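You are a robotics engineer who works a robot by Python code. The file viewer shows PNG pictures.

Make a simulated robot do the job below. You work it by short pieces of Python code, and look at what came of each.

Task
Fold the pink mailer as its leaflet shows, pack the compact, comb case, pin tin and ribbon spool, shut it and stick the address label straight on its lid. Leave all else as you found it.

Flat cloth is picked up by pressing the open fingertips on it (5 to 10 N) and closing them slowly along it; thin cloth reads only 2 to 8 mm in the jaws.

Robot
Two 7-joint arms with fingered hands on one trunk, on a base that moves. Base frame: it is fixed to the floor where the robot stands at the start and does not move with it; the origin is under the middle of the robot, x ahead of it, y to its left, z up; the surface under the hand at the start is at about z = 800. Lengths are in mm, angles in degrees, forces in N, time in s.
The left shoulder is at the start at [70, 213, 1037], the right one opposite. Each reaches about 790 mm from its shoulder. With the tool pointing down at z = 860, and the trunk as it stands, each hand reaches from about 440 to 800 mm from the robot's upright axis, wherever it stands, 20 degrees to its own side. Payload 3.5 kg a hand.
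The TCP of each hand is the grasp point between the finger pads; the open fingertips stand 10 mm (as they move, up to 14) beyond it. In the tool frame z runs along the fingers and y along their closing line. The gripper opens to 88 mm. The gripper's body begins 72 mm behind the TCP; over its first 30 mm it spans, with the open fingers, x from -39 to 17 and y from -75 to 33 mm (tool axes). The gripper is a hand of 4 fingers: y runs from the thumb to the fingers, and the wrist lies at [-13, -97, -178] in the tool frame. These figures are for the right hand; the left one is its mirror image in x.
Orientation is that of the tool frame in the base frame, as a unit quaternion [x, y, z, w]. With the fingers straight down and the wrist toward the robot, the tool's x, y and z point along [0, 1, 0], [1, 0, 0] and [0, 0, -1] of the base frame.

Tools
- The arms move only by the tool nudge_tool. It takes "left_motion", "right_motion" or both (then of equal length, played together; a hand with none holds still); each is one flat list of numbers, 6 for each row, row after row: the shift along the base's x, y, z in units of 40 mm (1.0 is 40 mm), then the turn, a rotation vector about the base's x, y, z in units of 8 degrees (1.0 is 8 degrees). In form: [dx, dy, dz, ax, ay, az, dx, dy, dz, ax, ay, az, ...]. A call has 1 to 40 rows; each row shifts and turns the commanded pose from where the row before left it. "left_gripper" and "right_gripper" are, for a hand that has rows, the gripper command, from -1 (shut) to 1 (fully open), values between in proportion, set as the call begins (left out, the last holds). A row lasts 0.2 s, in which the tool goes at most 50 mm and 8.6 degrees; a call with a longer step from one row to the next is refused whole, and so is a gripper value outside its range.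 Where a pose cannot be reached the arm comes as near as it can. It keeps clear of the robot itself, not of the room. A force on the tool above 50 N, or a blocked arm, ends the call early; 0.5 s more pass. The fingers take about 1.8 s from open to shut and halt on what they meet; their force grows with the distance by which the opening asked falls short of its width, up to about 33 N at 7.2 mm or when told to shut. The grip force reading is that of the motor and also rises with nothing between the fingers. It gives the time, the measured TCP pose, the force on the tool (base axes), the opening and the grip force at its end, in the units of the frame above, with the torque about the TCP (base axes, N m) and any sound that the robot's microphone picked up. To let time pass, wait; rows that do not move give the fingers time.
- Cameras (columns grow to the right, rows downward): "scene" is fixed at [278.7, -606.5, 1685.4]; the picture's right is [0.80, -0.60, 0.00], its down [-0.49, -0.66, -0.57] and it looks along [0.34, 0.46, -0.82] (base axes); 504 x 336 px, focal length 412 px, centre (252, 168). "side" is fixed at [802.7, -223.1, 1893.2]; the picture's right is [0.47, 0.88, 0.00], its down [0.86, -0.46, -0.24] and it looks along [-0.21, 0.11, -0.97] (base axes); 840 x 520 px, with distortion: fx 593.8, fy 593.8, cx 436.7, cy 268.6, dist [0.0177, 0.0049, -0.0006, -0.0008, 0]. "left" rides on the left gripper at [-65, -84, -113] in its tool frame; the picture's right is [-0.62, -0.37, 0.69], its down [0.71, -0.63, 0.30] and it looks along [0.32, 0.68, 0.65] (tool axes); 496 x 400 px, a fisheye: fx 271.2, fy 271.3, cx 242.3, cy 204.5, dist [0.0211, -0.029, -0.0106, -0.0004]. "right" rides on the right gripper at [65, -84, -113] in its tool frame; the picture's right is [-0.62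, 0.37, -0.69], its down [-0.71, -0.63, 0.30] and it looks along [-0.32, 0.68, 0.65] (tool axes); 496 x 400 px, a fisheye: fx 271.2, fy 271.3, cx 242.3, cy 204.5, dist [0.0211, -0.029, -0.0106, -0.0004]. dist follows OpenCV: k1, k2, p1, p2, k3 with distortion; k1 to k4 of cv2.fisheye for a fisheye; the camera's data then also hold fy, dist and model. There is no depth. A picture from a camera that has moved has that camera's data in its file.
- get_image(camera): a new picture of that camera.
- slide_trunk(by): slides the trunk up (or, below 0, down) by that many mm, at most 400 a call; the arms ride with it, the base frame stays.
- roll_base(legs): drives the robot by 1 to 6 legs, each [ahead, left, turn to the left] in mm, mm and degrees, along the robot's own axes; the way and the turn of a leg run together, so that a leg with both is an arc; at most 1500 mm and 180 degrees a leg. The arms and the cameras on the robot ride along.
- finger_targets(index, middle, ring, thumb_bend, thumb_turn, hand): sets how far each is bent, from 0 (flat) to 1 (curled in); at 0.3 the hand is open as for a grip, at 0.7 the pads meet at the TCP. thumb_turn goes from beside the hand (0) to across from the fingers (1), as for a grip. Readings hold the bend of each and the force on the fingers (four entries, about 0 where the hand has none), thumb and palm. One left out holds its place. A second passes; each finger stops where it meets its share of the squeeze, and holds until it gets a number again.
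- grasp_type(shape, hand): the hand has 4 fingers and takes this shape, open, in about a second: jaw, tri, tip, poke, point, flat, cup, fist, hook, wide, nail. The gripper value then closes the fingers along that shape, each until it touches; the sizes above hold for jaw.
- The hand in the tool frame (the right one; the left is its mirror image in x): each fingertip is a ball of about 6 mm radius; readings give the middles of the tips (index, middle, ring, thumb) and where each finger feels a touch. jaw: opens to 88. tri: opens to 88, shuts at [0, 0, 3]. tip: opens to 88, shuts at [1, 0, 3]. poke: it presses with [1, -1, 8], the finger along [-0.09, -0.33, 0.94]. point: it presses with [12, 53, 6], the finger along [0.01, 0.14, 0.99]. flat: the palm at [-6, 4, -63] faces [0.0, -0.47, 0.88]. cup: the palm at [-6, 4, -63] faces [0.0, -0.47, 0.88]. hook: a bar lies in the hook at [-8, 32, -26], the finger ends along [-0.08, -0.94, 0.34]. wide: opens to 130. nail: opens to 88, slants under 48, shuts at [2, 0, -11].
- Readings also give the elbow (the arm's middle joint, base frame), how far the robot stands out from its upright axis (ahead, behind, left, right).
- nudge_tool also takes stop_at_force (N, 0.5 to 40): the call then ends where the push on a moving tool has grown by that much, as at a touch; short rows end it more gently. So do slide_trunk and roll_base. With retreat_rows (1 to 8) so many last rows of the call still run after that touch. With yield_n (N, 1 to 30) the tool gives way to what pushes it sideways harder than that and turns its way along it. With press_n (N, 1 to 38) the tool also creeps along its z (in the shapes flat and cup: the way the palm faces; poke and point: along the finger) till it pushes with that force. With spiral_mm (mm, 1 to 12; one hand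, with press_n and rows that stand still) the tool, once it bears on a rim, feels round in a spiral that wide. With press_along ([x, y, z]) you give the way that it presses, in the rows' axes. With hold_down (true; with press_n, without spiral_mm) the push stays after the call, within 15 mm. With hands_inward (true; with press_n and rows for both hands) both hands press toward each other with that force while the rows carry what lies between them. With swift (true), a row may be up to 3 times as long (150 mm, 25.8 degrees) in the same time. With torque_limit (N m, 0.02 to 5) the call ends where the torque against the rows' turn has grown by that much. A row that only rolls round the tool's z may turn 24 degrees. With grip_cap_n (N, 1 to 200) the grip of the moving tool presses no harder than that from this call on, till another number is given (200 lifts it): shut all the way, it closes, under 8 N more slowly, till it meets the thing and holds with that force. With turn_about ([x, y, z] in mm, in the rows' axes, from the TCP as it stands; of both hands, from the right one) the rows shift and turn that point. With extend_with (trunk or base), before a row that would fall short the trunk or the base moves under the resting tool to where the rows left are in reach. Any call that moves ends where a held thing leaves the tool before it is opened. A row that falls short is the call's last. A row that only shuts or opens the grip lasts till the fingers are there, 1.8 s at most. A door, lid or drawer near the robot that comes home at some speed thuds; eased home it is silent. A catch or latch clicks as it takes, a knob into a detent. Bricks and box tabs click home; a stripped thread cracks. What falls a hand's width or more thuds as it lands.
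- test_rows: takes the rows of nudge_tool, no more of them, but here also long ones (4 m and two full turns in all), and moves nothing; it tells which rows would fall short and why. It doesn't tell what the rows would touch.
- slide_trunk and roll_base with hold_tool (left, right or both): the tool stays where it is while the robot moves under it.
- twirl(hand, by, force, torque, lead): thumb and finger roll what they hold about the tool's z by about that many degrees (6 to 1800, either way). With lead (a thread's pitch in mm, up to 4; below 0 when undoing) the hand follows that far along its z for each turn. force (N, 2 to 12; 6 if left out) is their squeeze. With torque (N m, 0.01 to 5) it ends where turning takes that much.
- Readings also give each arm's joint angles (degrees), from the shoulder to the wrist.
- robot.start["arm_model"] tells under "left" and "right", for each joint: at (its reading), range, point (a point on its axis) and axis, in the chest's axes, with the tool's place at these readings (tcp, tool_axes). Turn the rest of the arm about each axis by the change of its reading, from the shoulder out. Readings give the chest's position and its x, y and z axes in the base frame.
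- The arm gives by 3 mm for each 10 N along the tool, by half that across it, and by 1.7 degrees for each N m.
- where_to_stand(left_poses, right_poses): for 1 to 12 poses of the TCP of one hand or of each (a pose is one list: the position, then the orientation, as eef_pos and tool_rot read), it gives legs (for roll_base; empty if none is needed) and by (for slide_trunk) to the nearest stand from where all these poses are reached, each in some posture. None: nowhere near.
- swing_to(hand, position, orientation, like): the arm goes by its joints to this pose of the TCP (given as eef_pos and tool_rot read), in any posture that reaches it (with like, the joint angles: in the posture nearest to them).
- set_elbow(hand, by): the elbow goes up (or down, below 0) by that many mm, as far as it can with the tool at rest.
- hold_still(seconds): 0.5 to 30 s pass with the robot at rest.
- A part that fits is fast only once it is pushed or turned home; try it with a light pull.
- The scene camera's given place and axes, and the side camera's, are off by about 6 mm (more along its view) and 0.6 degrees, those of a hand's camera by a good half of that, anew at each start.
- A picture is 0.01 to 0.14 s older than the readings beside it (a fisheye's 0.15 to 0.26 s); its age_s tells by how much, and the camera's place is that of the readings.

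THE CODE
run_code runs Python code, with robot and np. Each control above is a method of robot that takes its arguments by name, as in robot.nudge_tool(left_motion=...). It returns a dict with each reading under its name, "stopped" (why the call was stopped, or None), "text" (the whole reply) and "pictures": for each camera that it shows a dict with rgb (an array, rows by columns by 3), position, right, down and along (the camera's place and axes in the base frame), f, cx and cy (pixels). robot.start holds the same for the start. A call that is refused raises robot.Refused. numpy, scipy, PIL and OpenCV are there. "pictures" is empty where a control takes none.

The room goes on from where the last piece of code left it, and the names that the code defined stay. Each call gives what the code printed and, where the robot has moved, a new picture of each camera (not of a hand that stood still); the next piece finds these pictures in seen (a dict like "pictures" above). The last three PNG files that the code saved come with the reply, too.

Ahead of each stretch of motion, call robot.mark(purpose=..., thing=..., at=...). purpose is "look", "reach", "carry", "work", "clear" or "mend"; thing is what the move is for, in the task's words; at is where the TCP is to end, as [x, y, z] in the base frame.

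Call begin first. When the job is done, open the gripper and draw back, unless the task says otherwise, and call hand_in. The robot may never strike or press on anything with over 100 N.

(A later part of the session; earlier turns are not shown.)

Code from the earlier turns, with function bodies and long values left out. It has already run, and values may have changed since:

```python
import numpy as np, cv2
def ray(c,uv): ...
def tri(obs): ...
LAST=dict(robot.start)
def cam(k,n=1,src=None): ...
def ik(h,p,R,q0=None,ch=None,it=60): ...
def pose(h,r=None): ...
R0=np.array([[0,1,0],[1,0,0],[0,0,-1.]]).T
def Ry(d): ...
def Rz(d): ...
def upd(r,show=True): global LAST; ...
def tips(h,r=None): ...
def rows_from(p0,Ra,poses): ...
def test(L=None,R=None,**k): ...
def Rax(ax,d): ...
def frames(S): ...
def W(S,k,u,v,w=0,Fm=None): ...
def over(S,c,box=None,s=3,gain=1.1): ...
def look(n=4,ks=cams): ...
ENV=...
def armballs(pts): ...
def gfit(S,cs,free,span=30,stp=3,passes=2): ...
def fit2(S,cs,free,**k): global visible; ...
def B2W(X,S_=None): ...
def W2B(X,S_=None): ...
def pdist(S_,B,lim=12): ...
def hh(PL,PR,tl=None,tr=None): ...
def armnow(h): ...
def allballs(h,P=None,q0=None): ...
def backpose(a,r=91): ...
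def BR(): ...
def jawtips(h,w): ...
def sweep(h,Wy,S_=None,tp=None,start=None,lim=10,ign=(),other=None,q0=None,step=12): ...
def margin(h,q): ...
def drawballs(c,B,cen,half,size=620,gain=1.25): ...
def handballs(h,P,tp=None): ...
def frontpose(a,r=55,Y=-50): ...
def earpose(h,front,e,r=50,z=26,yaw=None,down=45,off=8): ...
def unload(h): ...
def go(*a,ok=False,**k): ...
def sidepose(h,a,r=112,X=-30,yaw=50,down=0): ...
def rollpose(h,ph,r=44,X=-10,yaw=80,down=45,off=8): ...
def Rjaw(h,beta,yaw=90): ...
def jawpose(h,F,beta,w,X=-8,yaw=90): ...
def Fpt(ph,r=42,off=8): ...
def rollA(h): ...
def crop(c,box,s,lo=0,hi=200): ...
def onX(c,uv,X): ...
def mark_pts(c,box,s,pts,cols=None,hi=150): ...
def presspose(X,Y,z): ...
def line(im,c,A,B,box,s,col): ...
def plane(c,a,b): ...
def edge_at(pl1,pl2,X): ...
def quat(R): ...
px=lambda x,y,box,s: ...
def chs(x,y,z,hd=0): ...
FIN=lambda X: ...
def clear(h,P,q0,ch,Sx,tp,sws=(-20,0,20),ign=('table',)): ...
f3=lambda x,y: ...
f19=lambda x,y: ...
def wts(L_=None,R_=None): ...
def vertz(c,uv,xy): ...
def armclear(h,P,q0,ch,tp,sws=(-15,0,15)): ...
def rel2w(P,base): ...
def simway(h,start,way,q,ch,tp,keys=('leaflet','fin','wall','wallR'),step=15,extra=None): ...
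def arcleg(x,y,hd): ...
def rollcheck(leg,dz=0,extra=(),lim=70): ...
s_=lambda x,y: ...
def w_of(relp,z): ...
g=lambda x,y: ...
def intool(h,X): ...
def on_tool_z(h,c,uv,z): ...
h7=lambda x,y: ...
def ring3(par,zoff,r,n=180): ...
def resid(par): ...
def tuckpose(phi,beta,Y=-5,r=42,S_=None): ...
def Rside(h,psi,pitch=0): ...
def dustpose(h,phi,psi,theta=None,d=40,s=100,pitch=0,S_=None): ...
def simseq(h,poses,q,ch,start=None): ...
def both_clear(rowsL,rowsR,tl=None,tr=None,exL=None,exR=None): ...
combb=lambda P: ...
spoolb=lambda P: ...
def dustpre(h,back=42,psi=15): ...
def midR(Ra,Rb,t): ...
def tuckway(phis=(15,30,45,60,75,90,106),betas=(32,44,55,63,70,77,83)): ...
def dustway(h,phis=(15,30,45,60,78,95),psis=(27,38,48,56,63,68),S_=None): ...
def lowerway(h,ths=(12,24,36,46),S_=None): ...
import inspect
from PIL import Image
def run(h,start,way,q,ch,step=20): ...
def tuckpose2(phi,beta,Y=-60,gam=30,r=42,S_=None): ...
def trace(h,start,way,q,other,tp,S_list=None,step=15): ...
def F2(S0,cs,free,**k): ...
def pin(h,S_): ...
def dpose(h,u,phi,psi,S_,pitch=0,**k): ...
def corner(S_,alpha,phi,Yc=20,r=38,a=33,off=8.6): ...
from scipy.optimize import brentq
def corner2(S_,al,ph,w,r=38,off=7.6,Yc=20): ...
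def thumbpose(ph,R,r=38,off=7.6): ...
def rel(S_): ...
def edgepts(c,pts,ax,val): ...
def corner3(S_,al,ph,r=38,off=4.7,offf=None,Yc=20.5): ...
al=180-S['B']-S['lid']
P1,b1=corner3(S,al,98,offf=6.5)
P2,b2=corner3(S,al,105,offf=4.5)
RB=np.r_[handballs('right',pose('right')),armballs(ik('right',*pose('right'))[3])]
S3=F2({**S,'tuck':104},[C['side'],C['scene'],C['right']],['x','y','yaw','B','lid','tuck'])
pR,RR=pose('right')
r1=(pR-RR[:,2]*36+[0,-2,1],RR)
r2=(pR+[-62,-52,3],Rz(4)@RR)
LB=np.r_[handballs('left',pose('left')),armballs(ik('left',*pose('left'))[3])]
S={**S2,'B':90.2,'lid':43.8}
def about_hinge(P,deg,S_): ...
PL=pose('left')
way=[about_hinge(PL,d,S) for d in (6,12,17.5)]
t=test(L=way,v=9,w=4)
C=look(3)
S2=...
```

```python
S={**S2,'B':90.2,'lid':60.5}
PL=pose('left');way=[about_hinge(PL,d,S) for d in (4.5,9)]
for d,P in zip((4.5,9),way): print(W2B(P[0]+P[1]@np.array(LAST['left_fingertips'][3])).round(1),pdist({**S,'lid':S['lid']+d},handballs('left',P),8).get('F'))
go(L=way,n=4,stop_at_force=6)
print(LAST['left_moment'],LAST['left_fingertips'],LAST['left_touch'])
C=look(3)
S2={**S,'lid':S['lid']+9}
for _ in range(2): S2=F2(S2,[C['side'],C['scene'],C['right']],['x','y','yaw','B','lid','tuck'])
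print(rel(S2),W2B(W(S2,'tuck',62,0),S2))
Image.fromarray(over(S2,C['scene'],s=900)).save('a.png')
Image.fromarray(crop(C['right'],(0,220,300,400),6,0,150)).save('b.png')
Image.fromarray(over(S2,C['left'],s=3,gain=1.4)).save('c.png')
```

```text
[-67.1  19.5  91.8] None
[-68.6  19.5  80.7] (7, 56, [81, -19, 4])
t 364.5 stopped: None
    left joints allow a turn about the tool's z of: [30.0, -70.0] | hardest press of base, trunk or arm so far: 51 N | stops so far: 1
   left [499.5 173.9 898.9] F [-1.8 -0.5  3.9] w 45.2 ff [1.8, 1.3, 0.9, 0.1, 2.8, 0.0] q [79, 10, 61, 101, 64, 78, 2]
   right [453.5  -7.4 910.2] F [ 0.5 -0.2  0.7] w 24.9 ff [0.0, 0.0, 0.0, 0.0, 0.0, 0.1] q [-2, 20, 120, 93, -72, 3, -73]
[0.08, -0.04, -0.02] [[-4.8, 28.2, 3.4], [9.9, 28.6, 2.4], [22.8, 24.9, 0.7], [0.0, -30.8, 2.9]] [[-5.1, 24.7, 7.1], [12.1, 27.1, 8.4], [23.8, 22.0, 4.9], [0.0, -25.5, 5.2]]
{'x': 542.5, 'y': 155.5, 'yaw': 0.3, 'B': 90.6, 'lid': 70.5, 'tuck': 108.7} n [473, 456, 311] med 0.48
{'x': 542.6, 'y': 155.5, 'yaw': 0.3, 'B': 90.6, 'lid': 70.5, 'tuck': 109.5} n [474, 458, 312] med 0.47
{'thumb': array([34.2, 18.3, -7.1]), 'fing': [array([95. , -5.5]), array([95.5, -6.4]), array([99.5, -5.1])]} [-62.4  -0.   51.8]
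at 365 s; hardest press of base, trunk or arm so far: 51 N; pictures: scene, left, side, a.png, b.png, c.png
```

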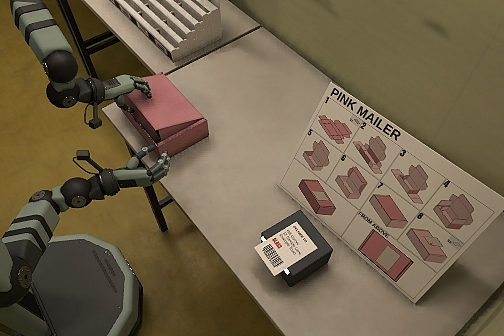

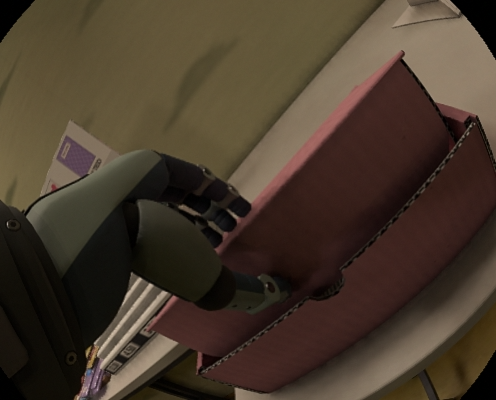

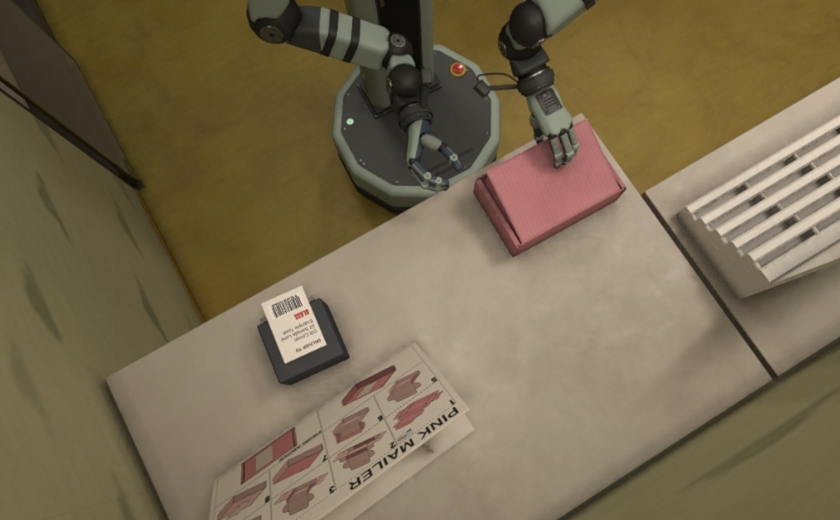

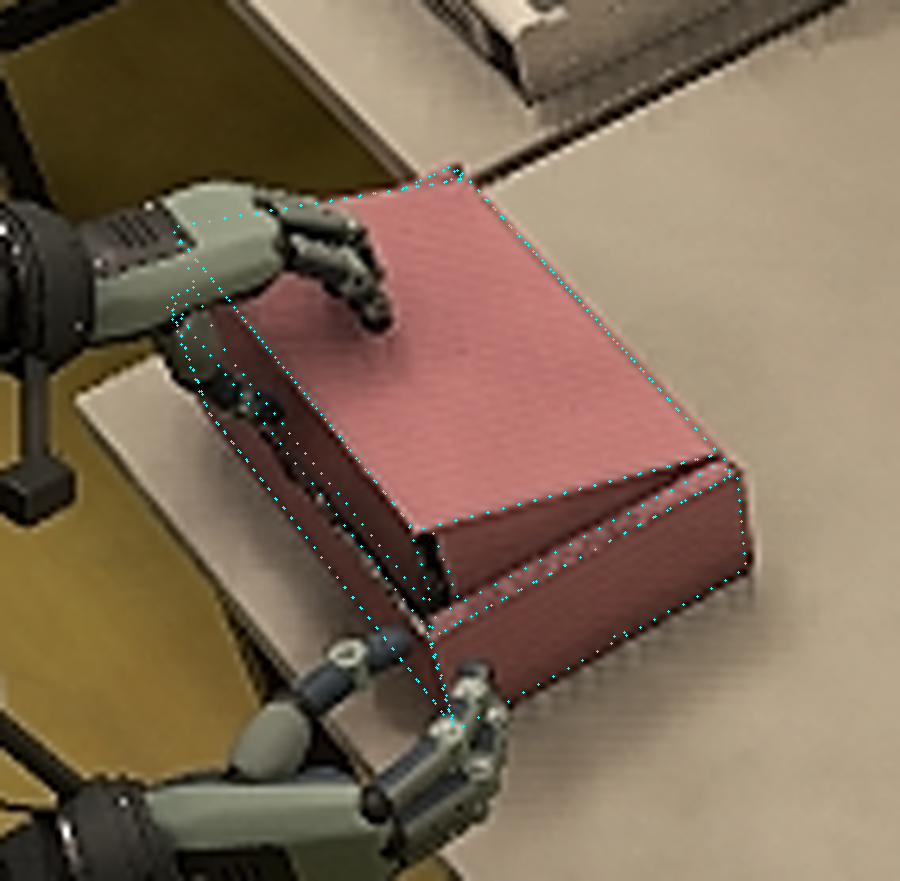

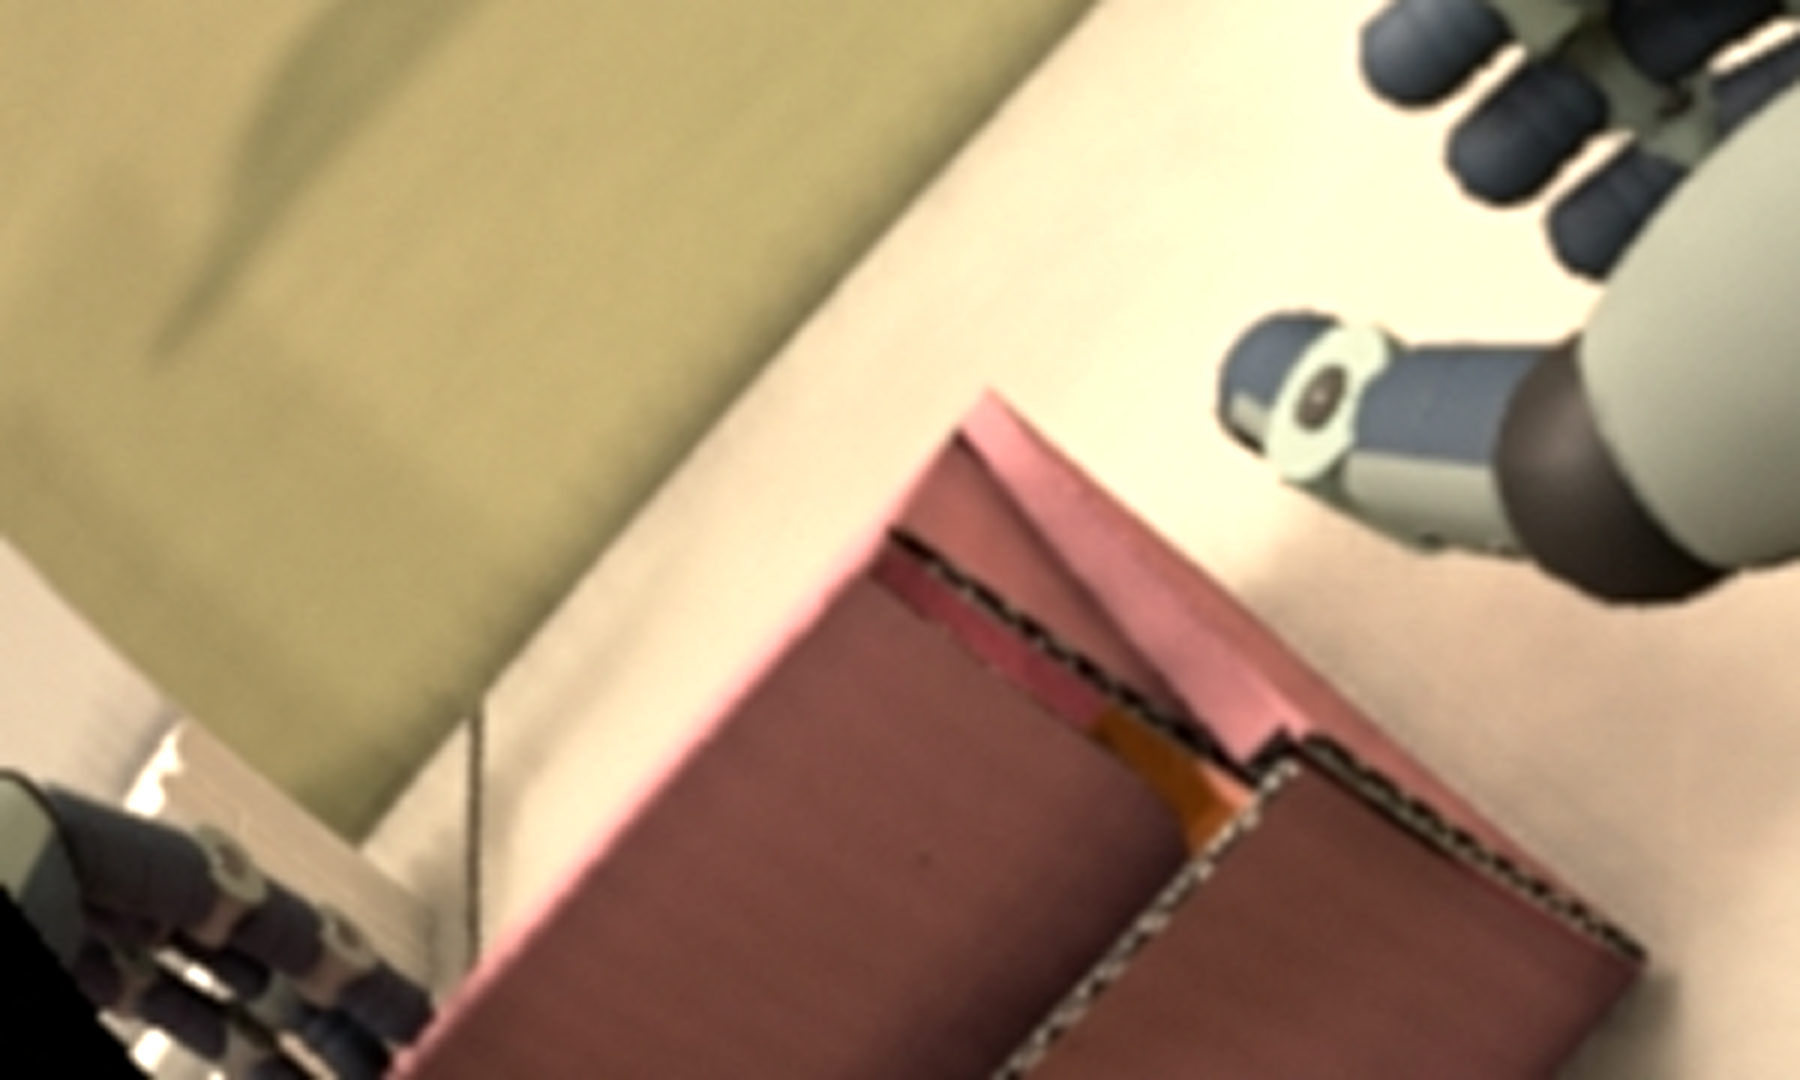

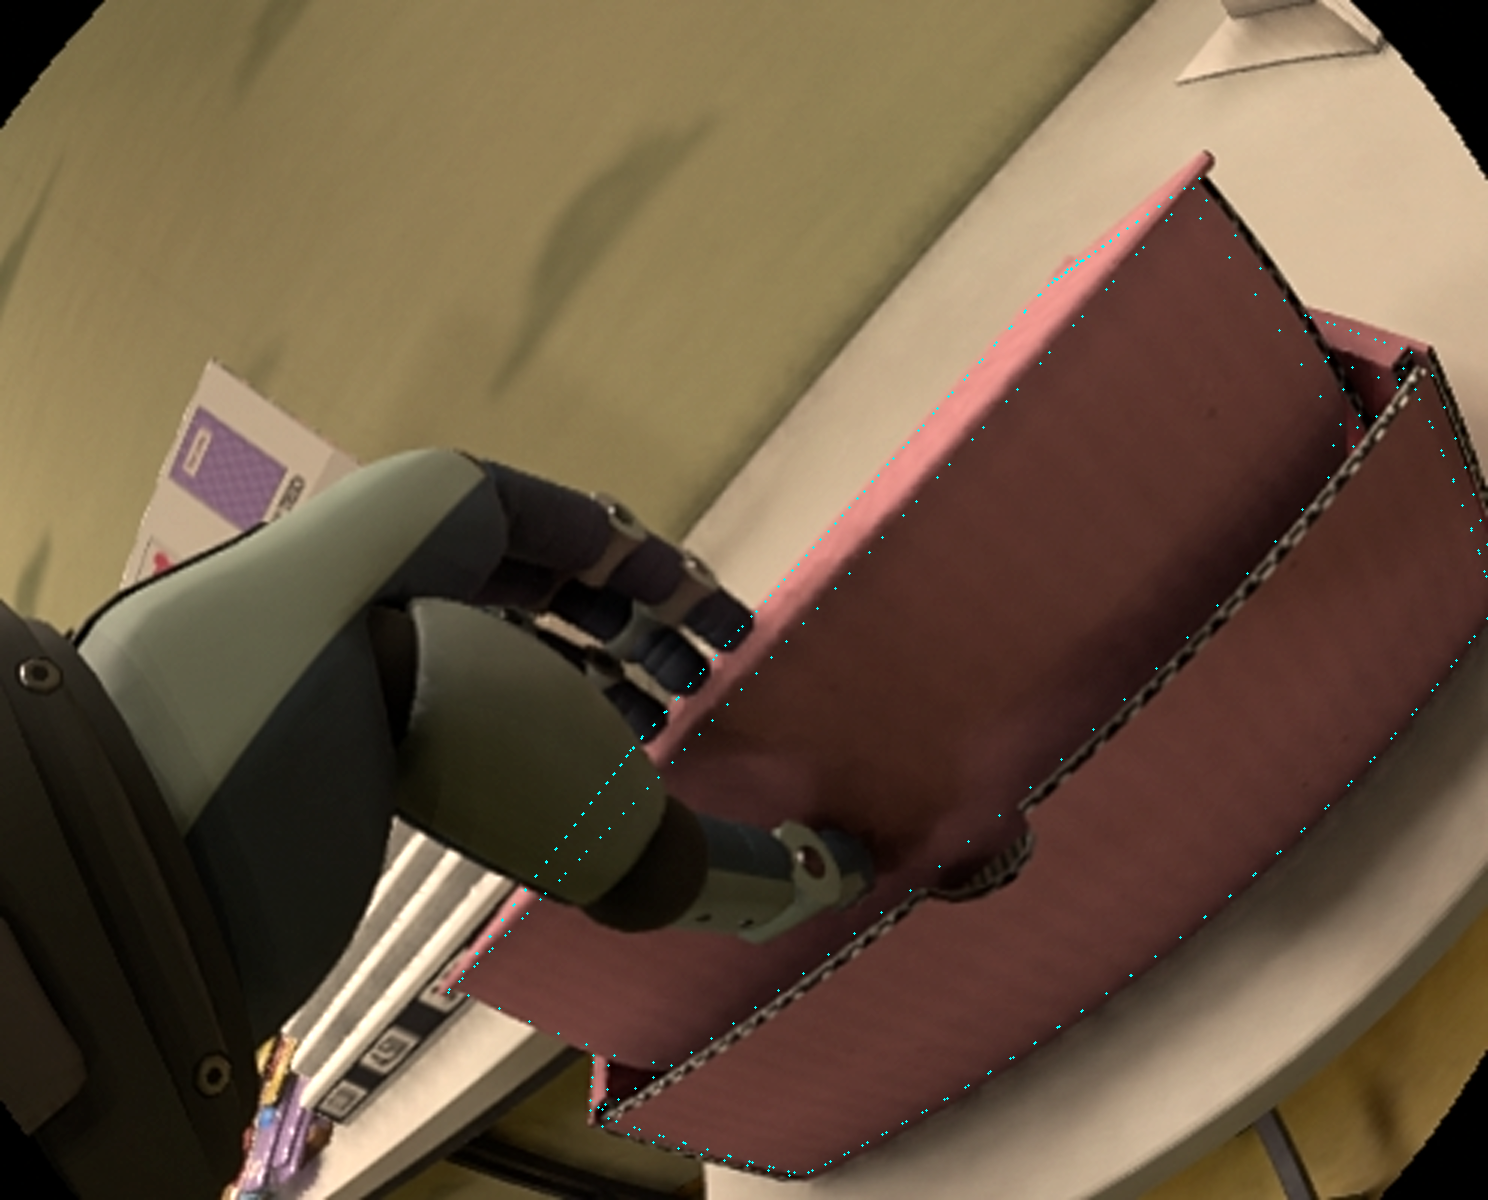

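```python
S={**S2,'B':90.3,'lid':70.5,'tuck':103}
PL=pose('left');ti=np.array(LAST['left_fingertips'][0]);f0=PL[0]+PL[1]@ti
b0=np.degrees(np.arcsin(PL[1][2,1]));al0=180-S['B']-S['lid'];print(b0,al0,W2B(f0))
def fpose(al,b,w):
    f=about_hinge((f0,np.eye(3)),al0-al,S)[0];R=BR()@Ry(-b)@R0;return (f-R@np.array([-5,w/2+5.3,3.2]),R)
w1=[fpose(17.5,19,56),fpose(15.5,14,66),fpose(13,11,66)];w2=[fpose(7,10,66),fpose(-1.6,10,66)]
for P,a_,w_ in zip(w1+w2,(17.5,15.5,13,7,-1.6),(56,66,66,66,66)): print(W2B(P[0]).round(1),pdist({**S,'lid':180-S['B']-a_,'tuck':90+max(a_,0)*.55},handballs('left',P,jawtips('left',w_)),8))
t=test(L=w1+w2,v=9,w=5);assert 'every row' in t
robot.mark(purpose='work',thing='lid of the mailer',at=w2[-1][0].round().tolist())
upd(robot.nudge_tool(left_motion=rows_from(*PL,w1),left_gripper=66/44-1))
assert not LAST['stopped']
go(L=w2,v=6,w=4,stop_at_force=9)
print(LAST['left_moment'],LAST['left_fingertips'],LAST['left_touch'],W2B(tips('left')).round(1))
C=look(3)
S2={**S,'lid':90,'tuck':90}
Image.fromarray(over(S2,C['scene'],s=900)).save('a.png')
Image.fromarray(crop(C['right'],(0,220,300,400),6,0,150)).save('b.png')
Image.fromarray(over(S2,C['left'],s=3,gain=1.4)).save('c.png')
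```

```text
24.414792537233765 19.200000000000003 [-15.8  14.1 103.5]
[-49.4  19.1  93. ] {'F': (7, 56, [79, -19, -9]), 'lid': (-4, 29, [95, 14, -4]), 'tuck': (5, 56, [33, 19, -13])}
[-55.9  19.1  91.5] {'lid': (-4, 29, [95, 14, -4])}
[-57.4  19.1  89.5] {'lid': (-4, 29, [96, 14, -4])}
[-59.7  19.1  80.5] {'lid': (-3, 29, [96, 14, -5])}
[-61.1  19.1  66.2] {'lid': (-3, 29, [96, 14, -5])}
7 rows: every row is in reach
left fingertips at the last pose, as now bent (base frame): [[509.0, 170.0, 871.0], [509.0, 185.0, 872.0], [506.0, 198.0, 873.0], [450.0, 175.0, 861.0]]
t 366.5 stopped: None
    left joints allow a turn about the tool's z of: [190.0, -10.0] | hardest press of base, trunk or arm so far: 51 N | stops so far: 1
   left [484.6 175.4 893.3] F [1.1 1.3 0. ] w 69.1 ff [0.0, 0.1, 0.1, 0.0, 0.1, 0.0] q [82, 12, 64, 102, 63, 61, -1]
   right [452.9  -7.4 910.3] F [-0.1  0.6  0.4] w 24.9 ff [0.1, 0.0, 0.1, 0.0, 0.0, 0.0] q [-3, 20, 120, 93, -73, 3, -73]
t 367.9 stopped: None
    left joints allow a turn about the tool's z of: [210.0, -10.0] | hardest press of base, trunk or arm so far: 51 N | stops so far: 1
   left [481.  173.9 872.5] F [-1.5  0.1  3.5] w 69.2 ff [0.0, 3.4, 0.0, 0.0, 0.0, 0.0] q [81, 11, 61, 100, 58, 61, -4]
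   right [453.4  -6.4 911.7] F [-0.2 -0.4 -0.9] w 24.9 ff [0.2, 0.0, 0.0, 0.1, 0.0, 0.1] q [-3, 20, 120, 93, -72, 3, -73]
[0.04, -0.15, -0.02] [[-5.2, 39.6, 4.2], [9.0, 39.8, 2.6], [22.7, 39.6, -0.2], [0.0, -39.4, 3.0]] [None, [8.0, 40.3, 10.3], None, None] [[-21.8  13.4  71.4]
 [-21.8  27.6  73. ]
 [-22.5  41.3  75.7]
 [-99.7  18.8  58.6]]
at 368 s; hardest press of base, trunk or arm so far: 51 N; pictures: scene, left, side, a.png, b.png, c.png
```

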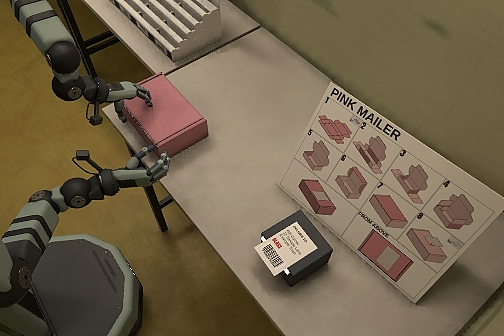

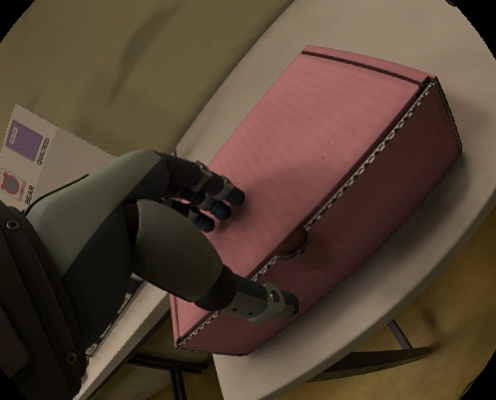

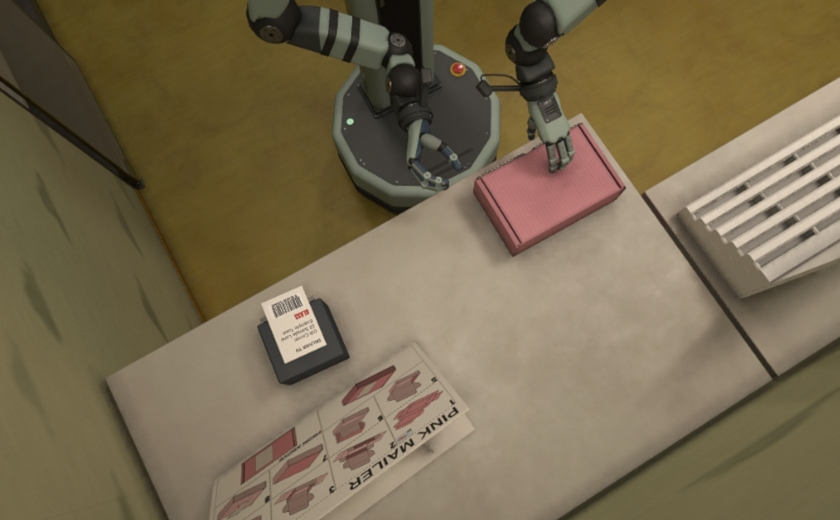

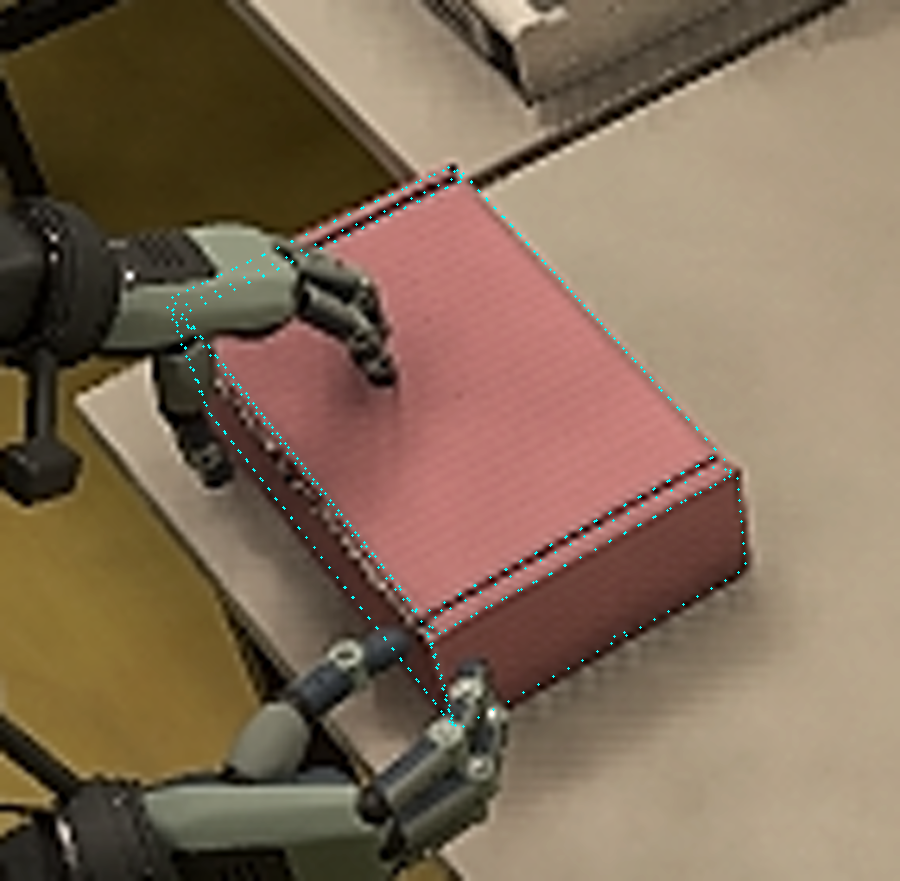

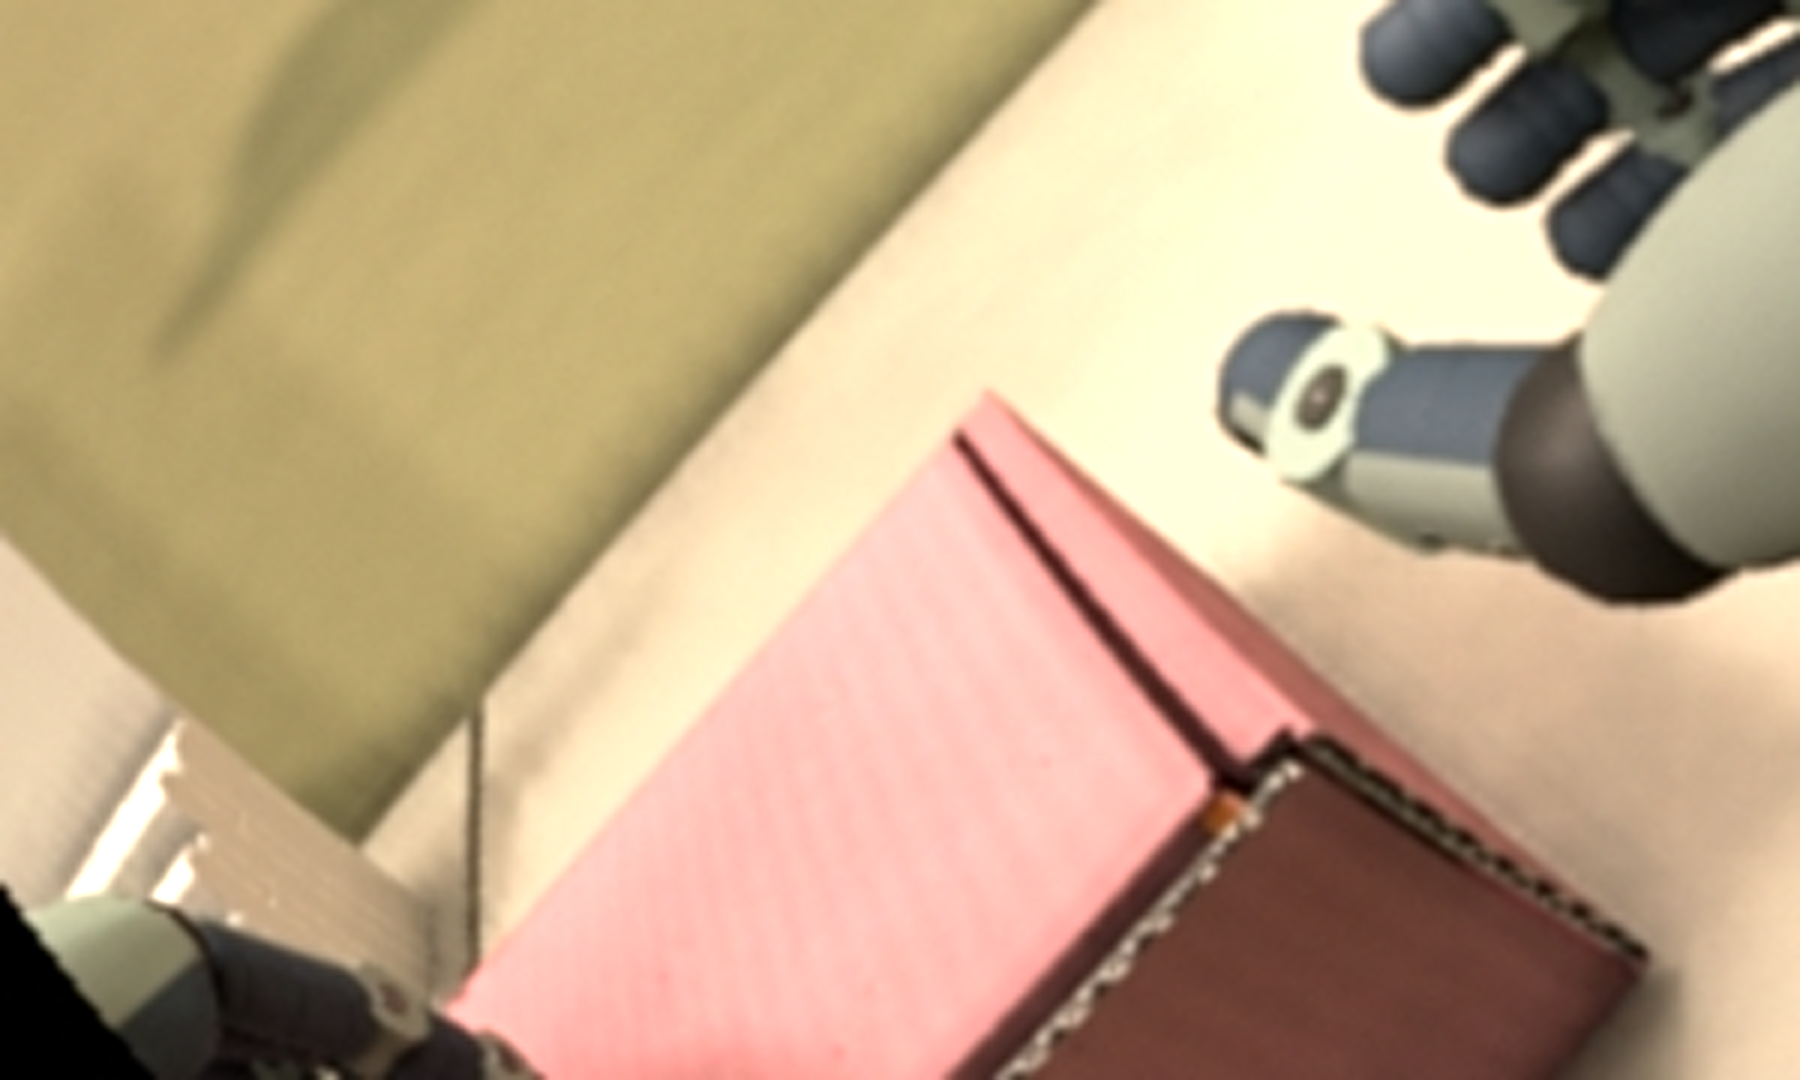

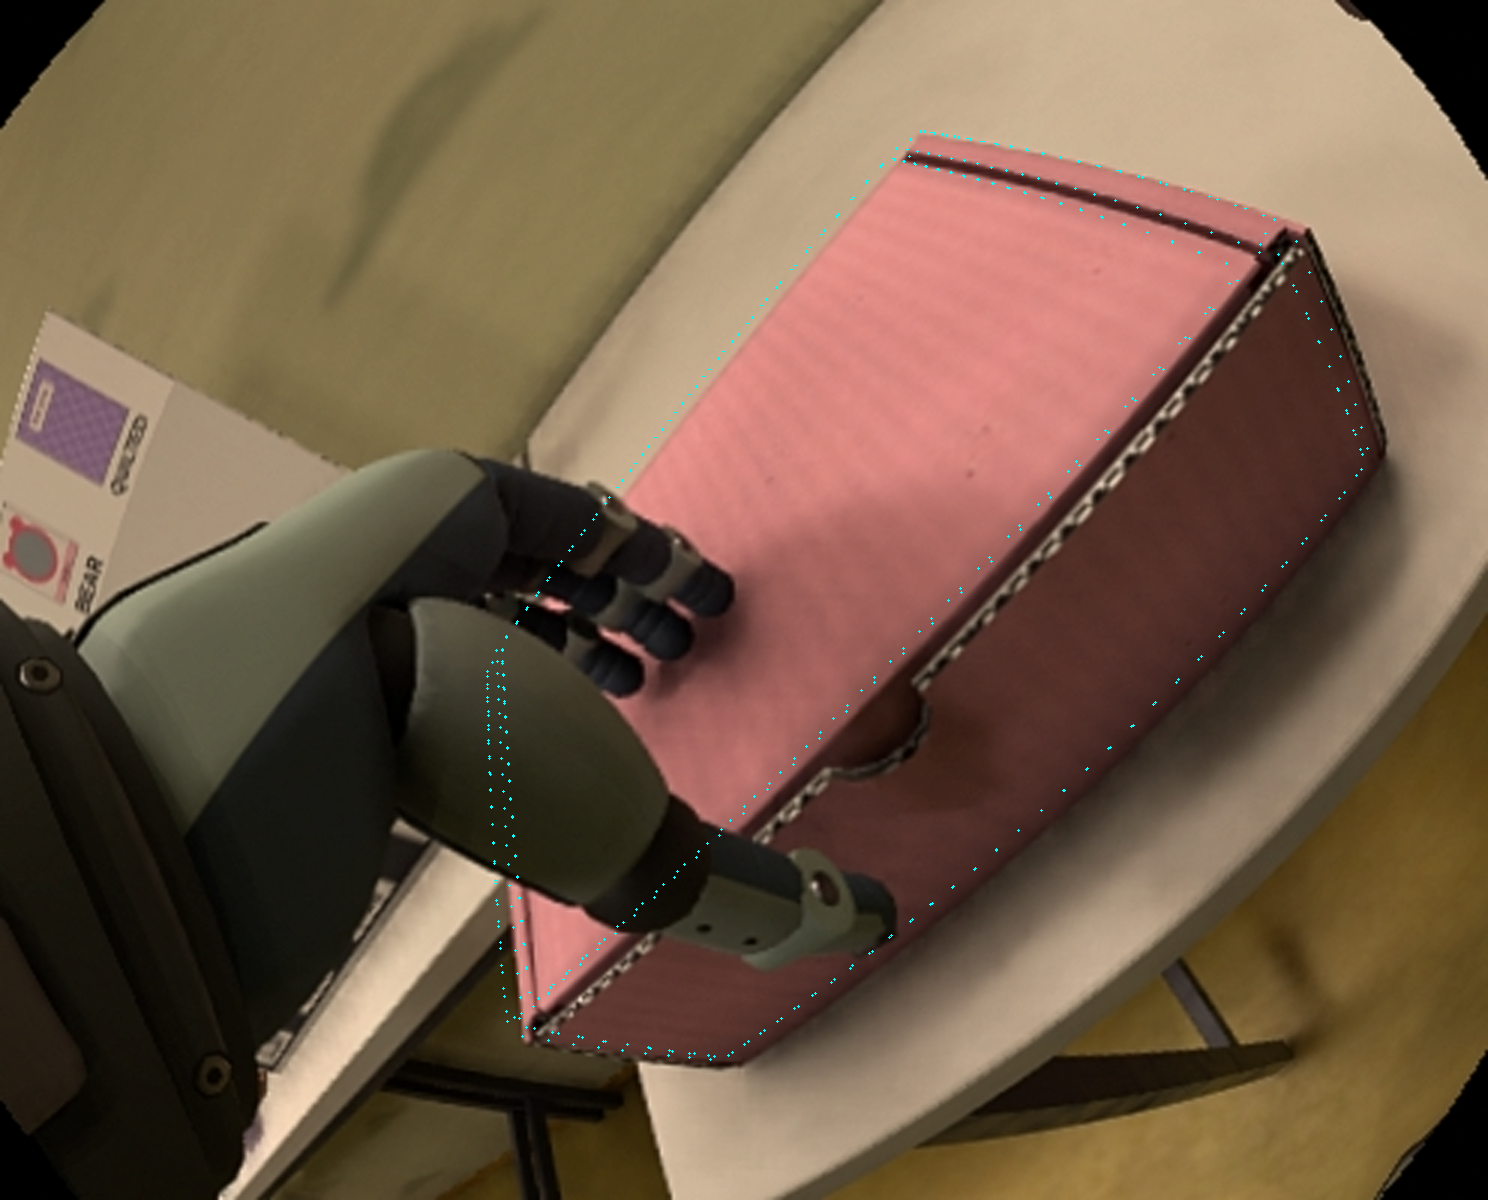

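```python
S={**S,'lid':90,'tuck':90,'dL':88,'dR':88}
C=look(6)
Image.fromarray(crop(C['right'],(300,40,430,160),10,0,230)).save('a.png')
Image.fromarray(crop(C['scene'],(240,195,345,295),11,0,230)).save('b.png')
Image.fromarray(crop(C['side'],(245,275,360,395),10,0,230)).save('c.png')
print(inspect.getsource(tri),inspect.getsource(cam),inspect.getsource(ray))
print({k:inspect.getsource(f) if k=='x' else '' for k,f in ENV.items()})
```

```text
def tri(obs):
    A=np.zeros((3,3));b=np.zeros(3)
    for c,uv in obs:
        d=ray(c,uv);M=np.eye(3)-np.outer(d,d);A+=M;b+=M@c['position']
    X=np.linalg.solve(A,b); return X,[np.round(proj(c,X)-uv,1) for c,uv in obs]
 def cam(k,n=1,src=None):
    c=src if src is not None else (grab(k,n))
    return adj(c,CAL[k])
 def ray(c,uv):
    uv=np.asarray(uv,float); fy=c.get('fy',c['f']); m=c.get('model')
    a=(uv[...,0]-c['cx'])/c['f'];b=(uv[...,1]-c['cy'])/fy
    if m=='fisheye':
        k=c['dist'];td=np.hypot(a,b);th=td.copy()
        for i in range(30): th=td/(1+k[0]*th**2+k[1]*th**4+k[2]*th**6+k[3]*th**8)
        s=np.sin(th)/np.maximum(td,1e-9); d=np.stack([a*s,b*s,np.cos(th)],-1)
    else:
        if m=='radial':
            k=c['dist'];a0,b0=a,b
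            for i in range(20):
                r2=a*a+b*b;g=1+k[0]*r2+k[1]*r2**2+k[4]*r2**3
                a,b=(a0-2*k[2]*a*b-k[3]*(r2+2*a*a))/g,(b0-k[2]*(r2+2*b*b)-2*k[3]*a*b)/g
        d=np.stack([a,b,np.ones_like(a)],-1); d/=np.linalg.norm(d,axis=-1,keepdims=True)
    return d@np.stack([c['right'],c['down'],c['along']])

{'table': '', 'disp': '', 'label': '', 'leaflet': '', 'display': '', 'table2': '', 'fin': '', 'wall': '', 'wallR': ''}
at 368 s; hardest press of base, trunk or arm so far: 51 N; pictures: a.png, b.png, c.png
```

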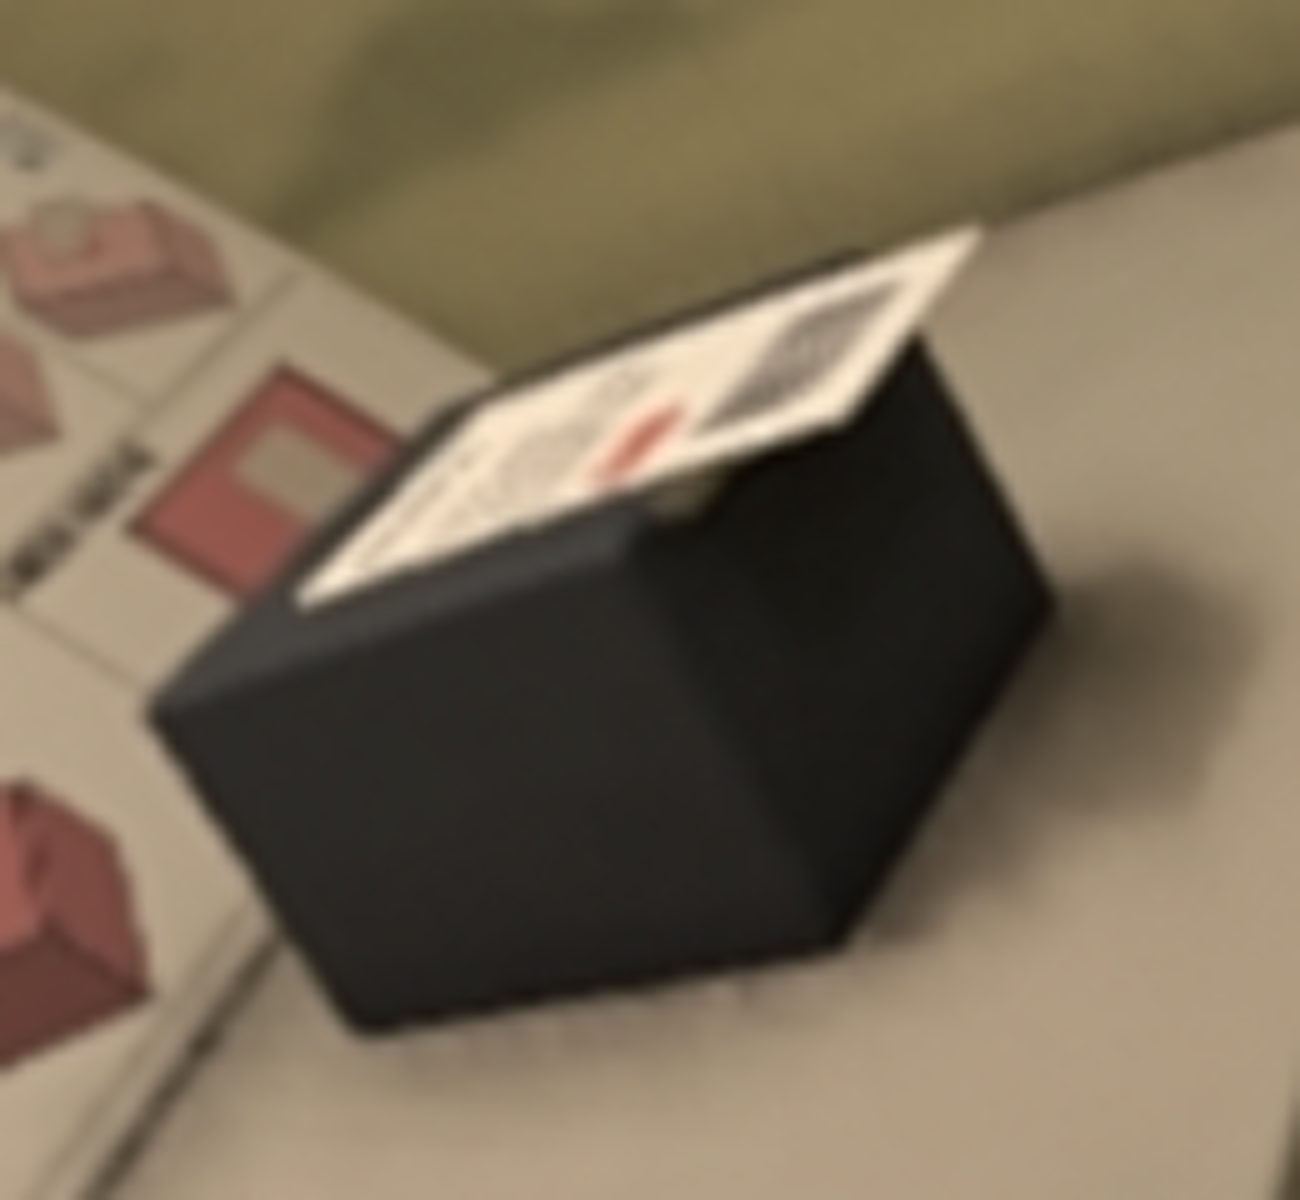

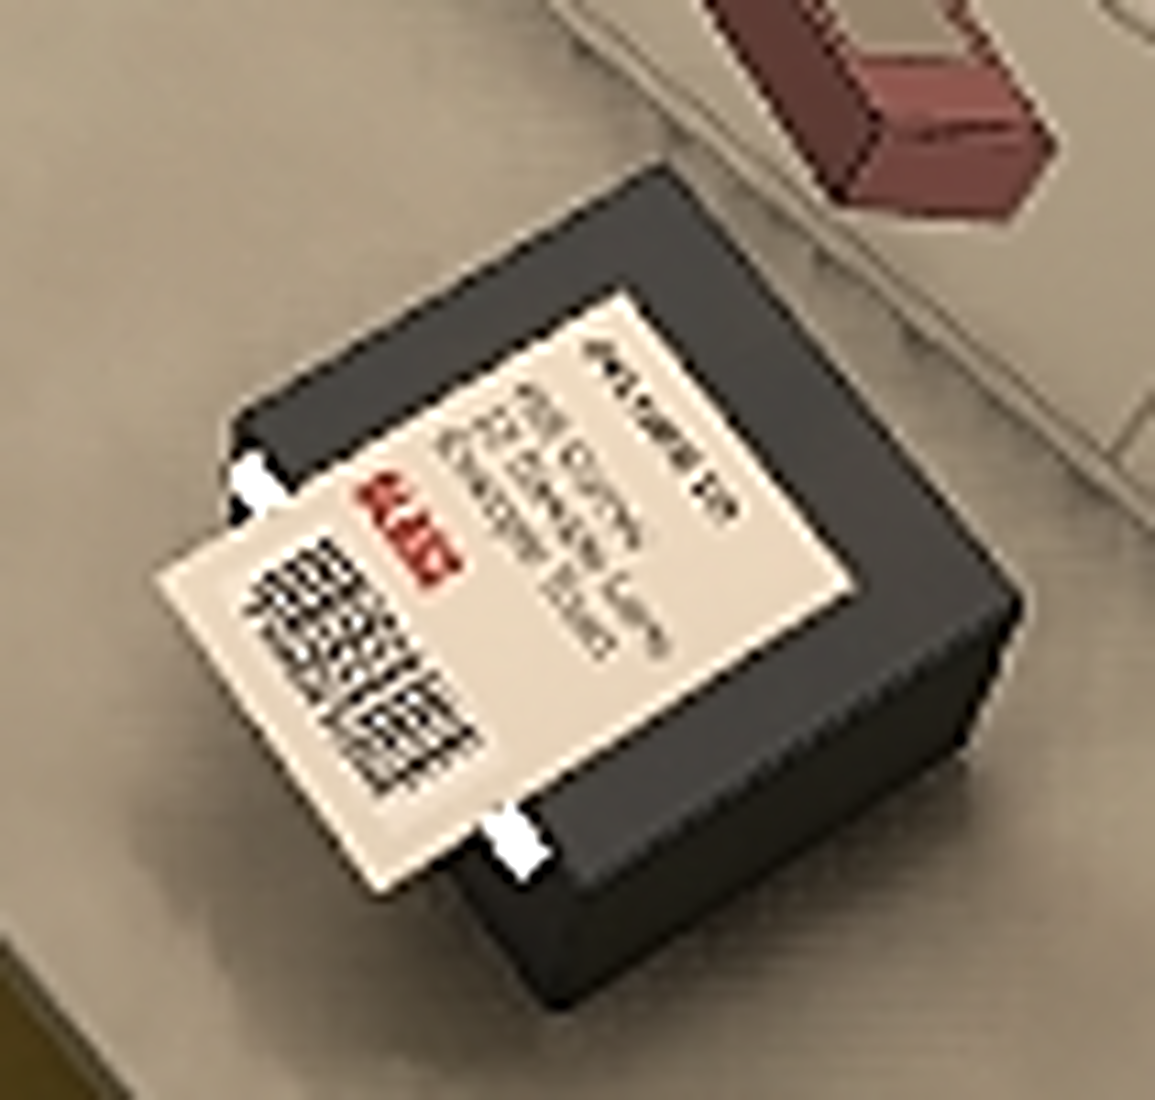

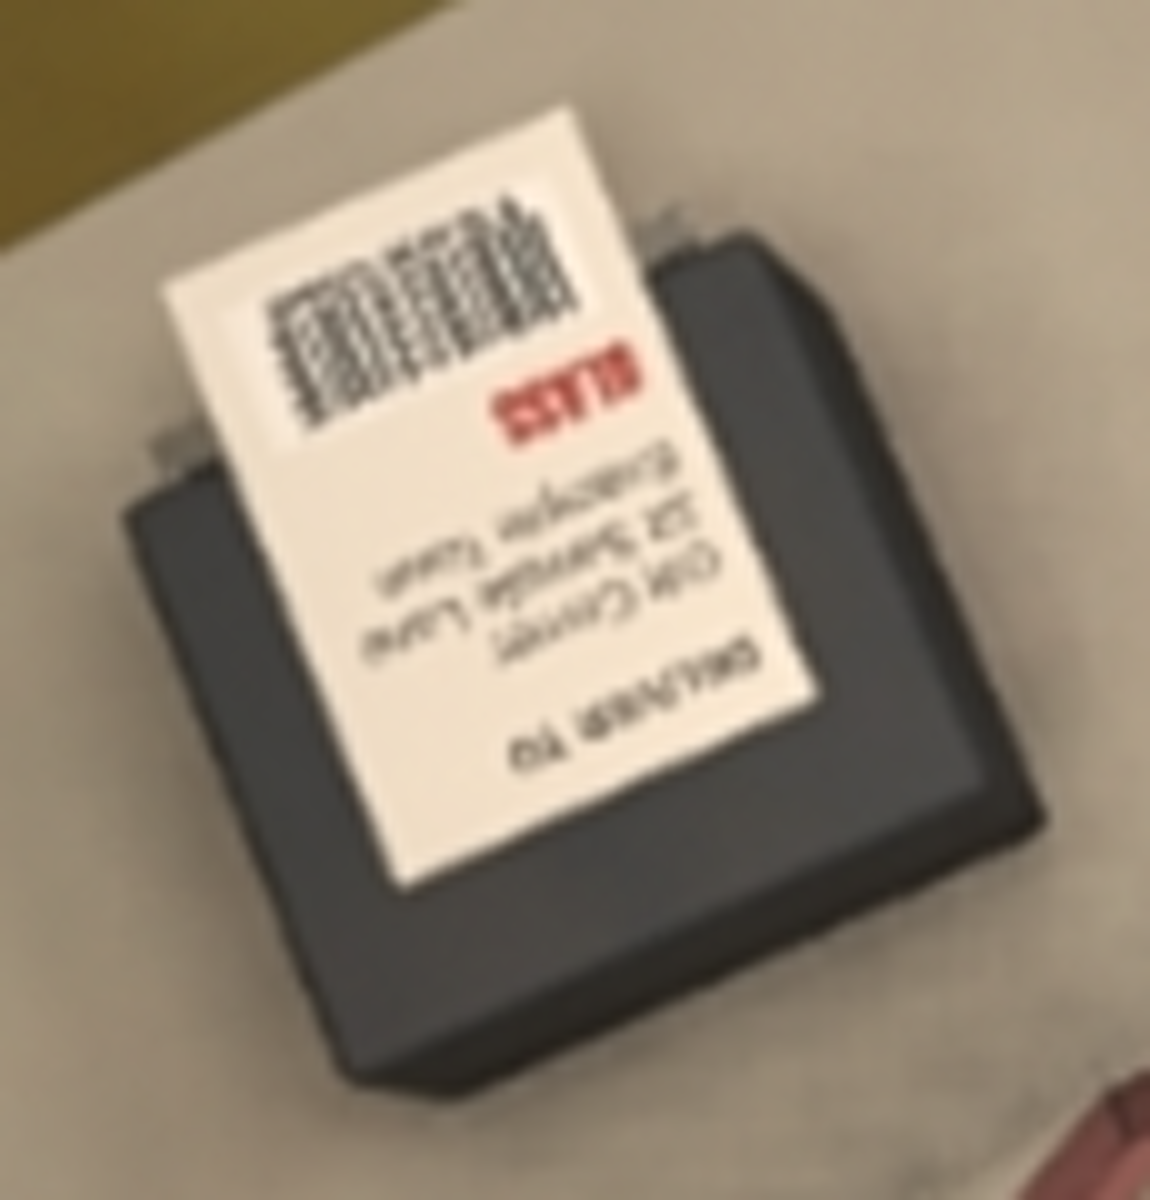

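```python
def P_(x,y,box,s): return np.array([box[0]+(x+.5)/s-.5,box[1]+(y+.5)/s-.5])
br,bs,bd=(300,40),(240,195),(245,275)
obs={'FL':[(842,420),(152,577),(570,102)],'FR':[(985,224),(378,895),(158,286)],'BL':[(293,608),(620,288),(822,695)],'BR':[(480,410),(856,588),(400,890)]}
LC={}
for k,(a,b,c_) in obs.items():
    X,e=tri([(C['right'],P_(*a,br,10)),(C['scene'],P_(*b,bs,11)),(C['side'],P_(*c_,bd,10))]);X2,e2=tri([(C['scene'],P_(*b,bs,11)),(C['side'],P_(*c_,bd,10))]);LC[k]=X;print(k,X.round(1),e,X2.round(1))
for nm,b,c_ in (('barL',(228,468),(680,203)),('barR',(520,882),(146,440))):
    print(nm,tri([(C['scene'],P_(*b,bs,11)),(C['side'],P_(*c_,bd,10))]))
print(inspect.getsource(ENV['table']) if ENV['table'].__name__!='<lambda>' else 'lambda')
for y in (-500,-366,-200,0,150): 
    xs=np.arange(380,520.);d=ENV['table'](np.c_[xs,np.full_like(xs,y),np.full_like(xs,795)]);print(y,xs[np.argmax(d<=0)])
```

```text
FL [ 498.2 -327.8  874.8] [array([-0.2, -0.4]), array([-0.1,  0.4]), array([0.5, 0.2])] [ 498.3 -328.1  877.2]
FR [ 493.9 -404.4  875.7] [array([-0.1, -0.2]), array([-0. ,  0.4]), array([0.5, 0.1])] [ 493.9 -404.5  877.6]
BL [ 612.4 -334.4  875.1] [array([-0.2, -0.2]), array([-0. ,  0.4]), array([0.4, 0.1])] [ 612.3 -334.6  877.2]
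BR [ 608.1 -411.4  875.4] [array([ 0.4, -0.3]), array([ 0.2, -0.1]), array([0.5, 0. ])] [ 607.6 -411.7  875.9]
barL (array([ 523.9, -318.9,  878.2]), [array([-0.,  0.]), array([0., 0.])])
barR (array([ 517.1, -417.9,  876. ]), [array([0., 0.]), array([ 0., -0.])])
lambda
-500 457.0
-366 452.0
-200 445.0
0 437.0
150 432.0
at 368 s; hardest press of base, trunk or arm so far: 51 N; pictures: none, as the robot has not moved
```

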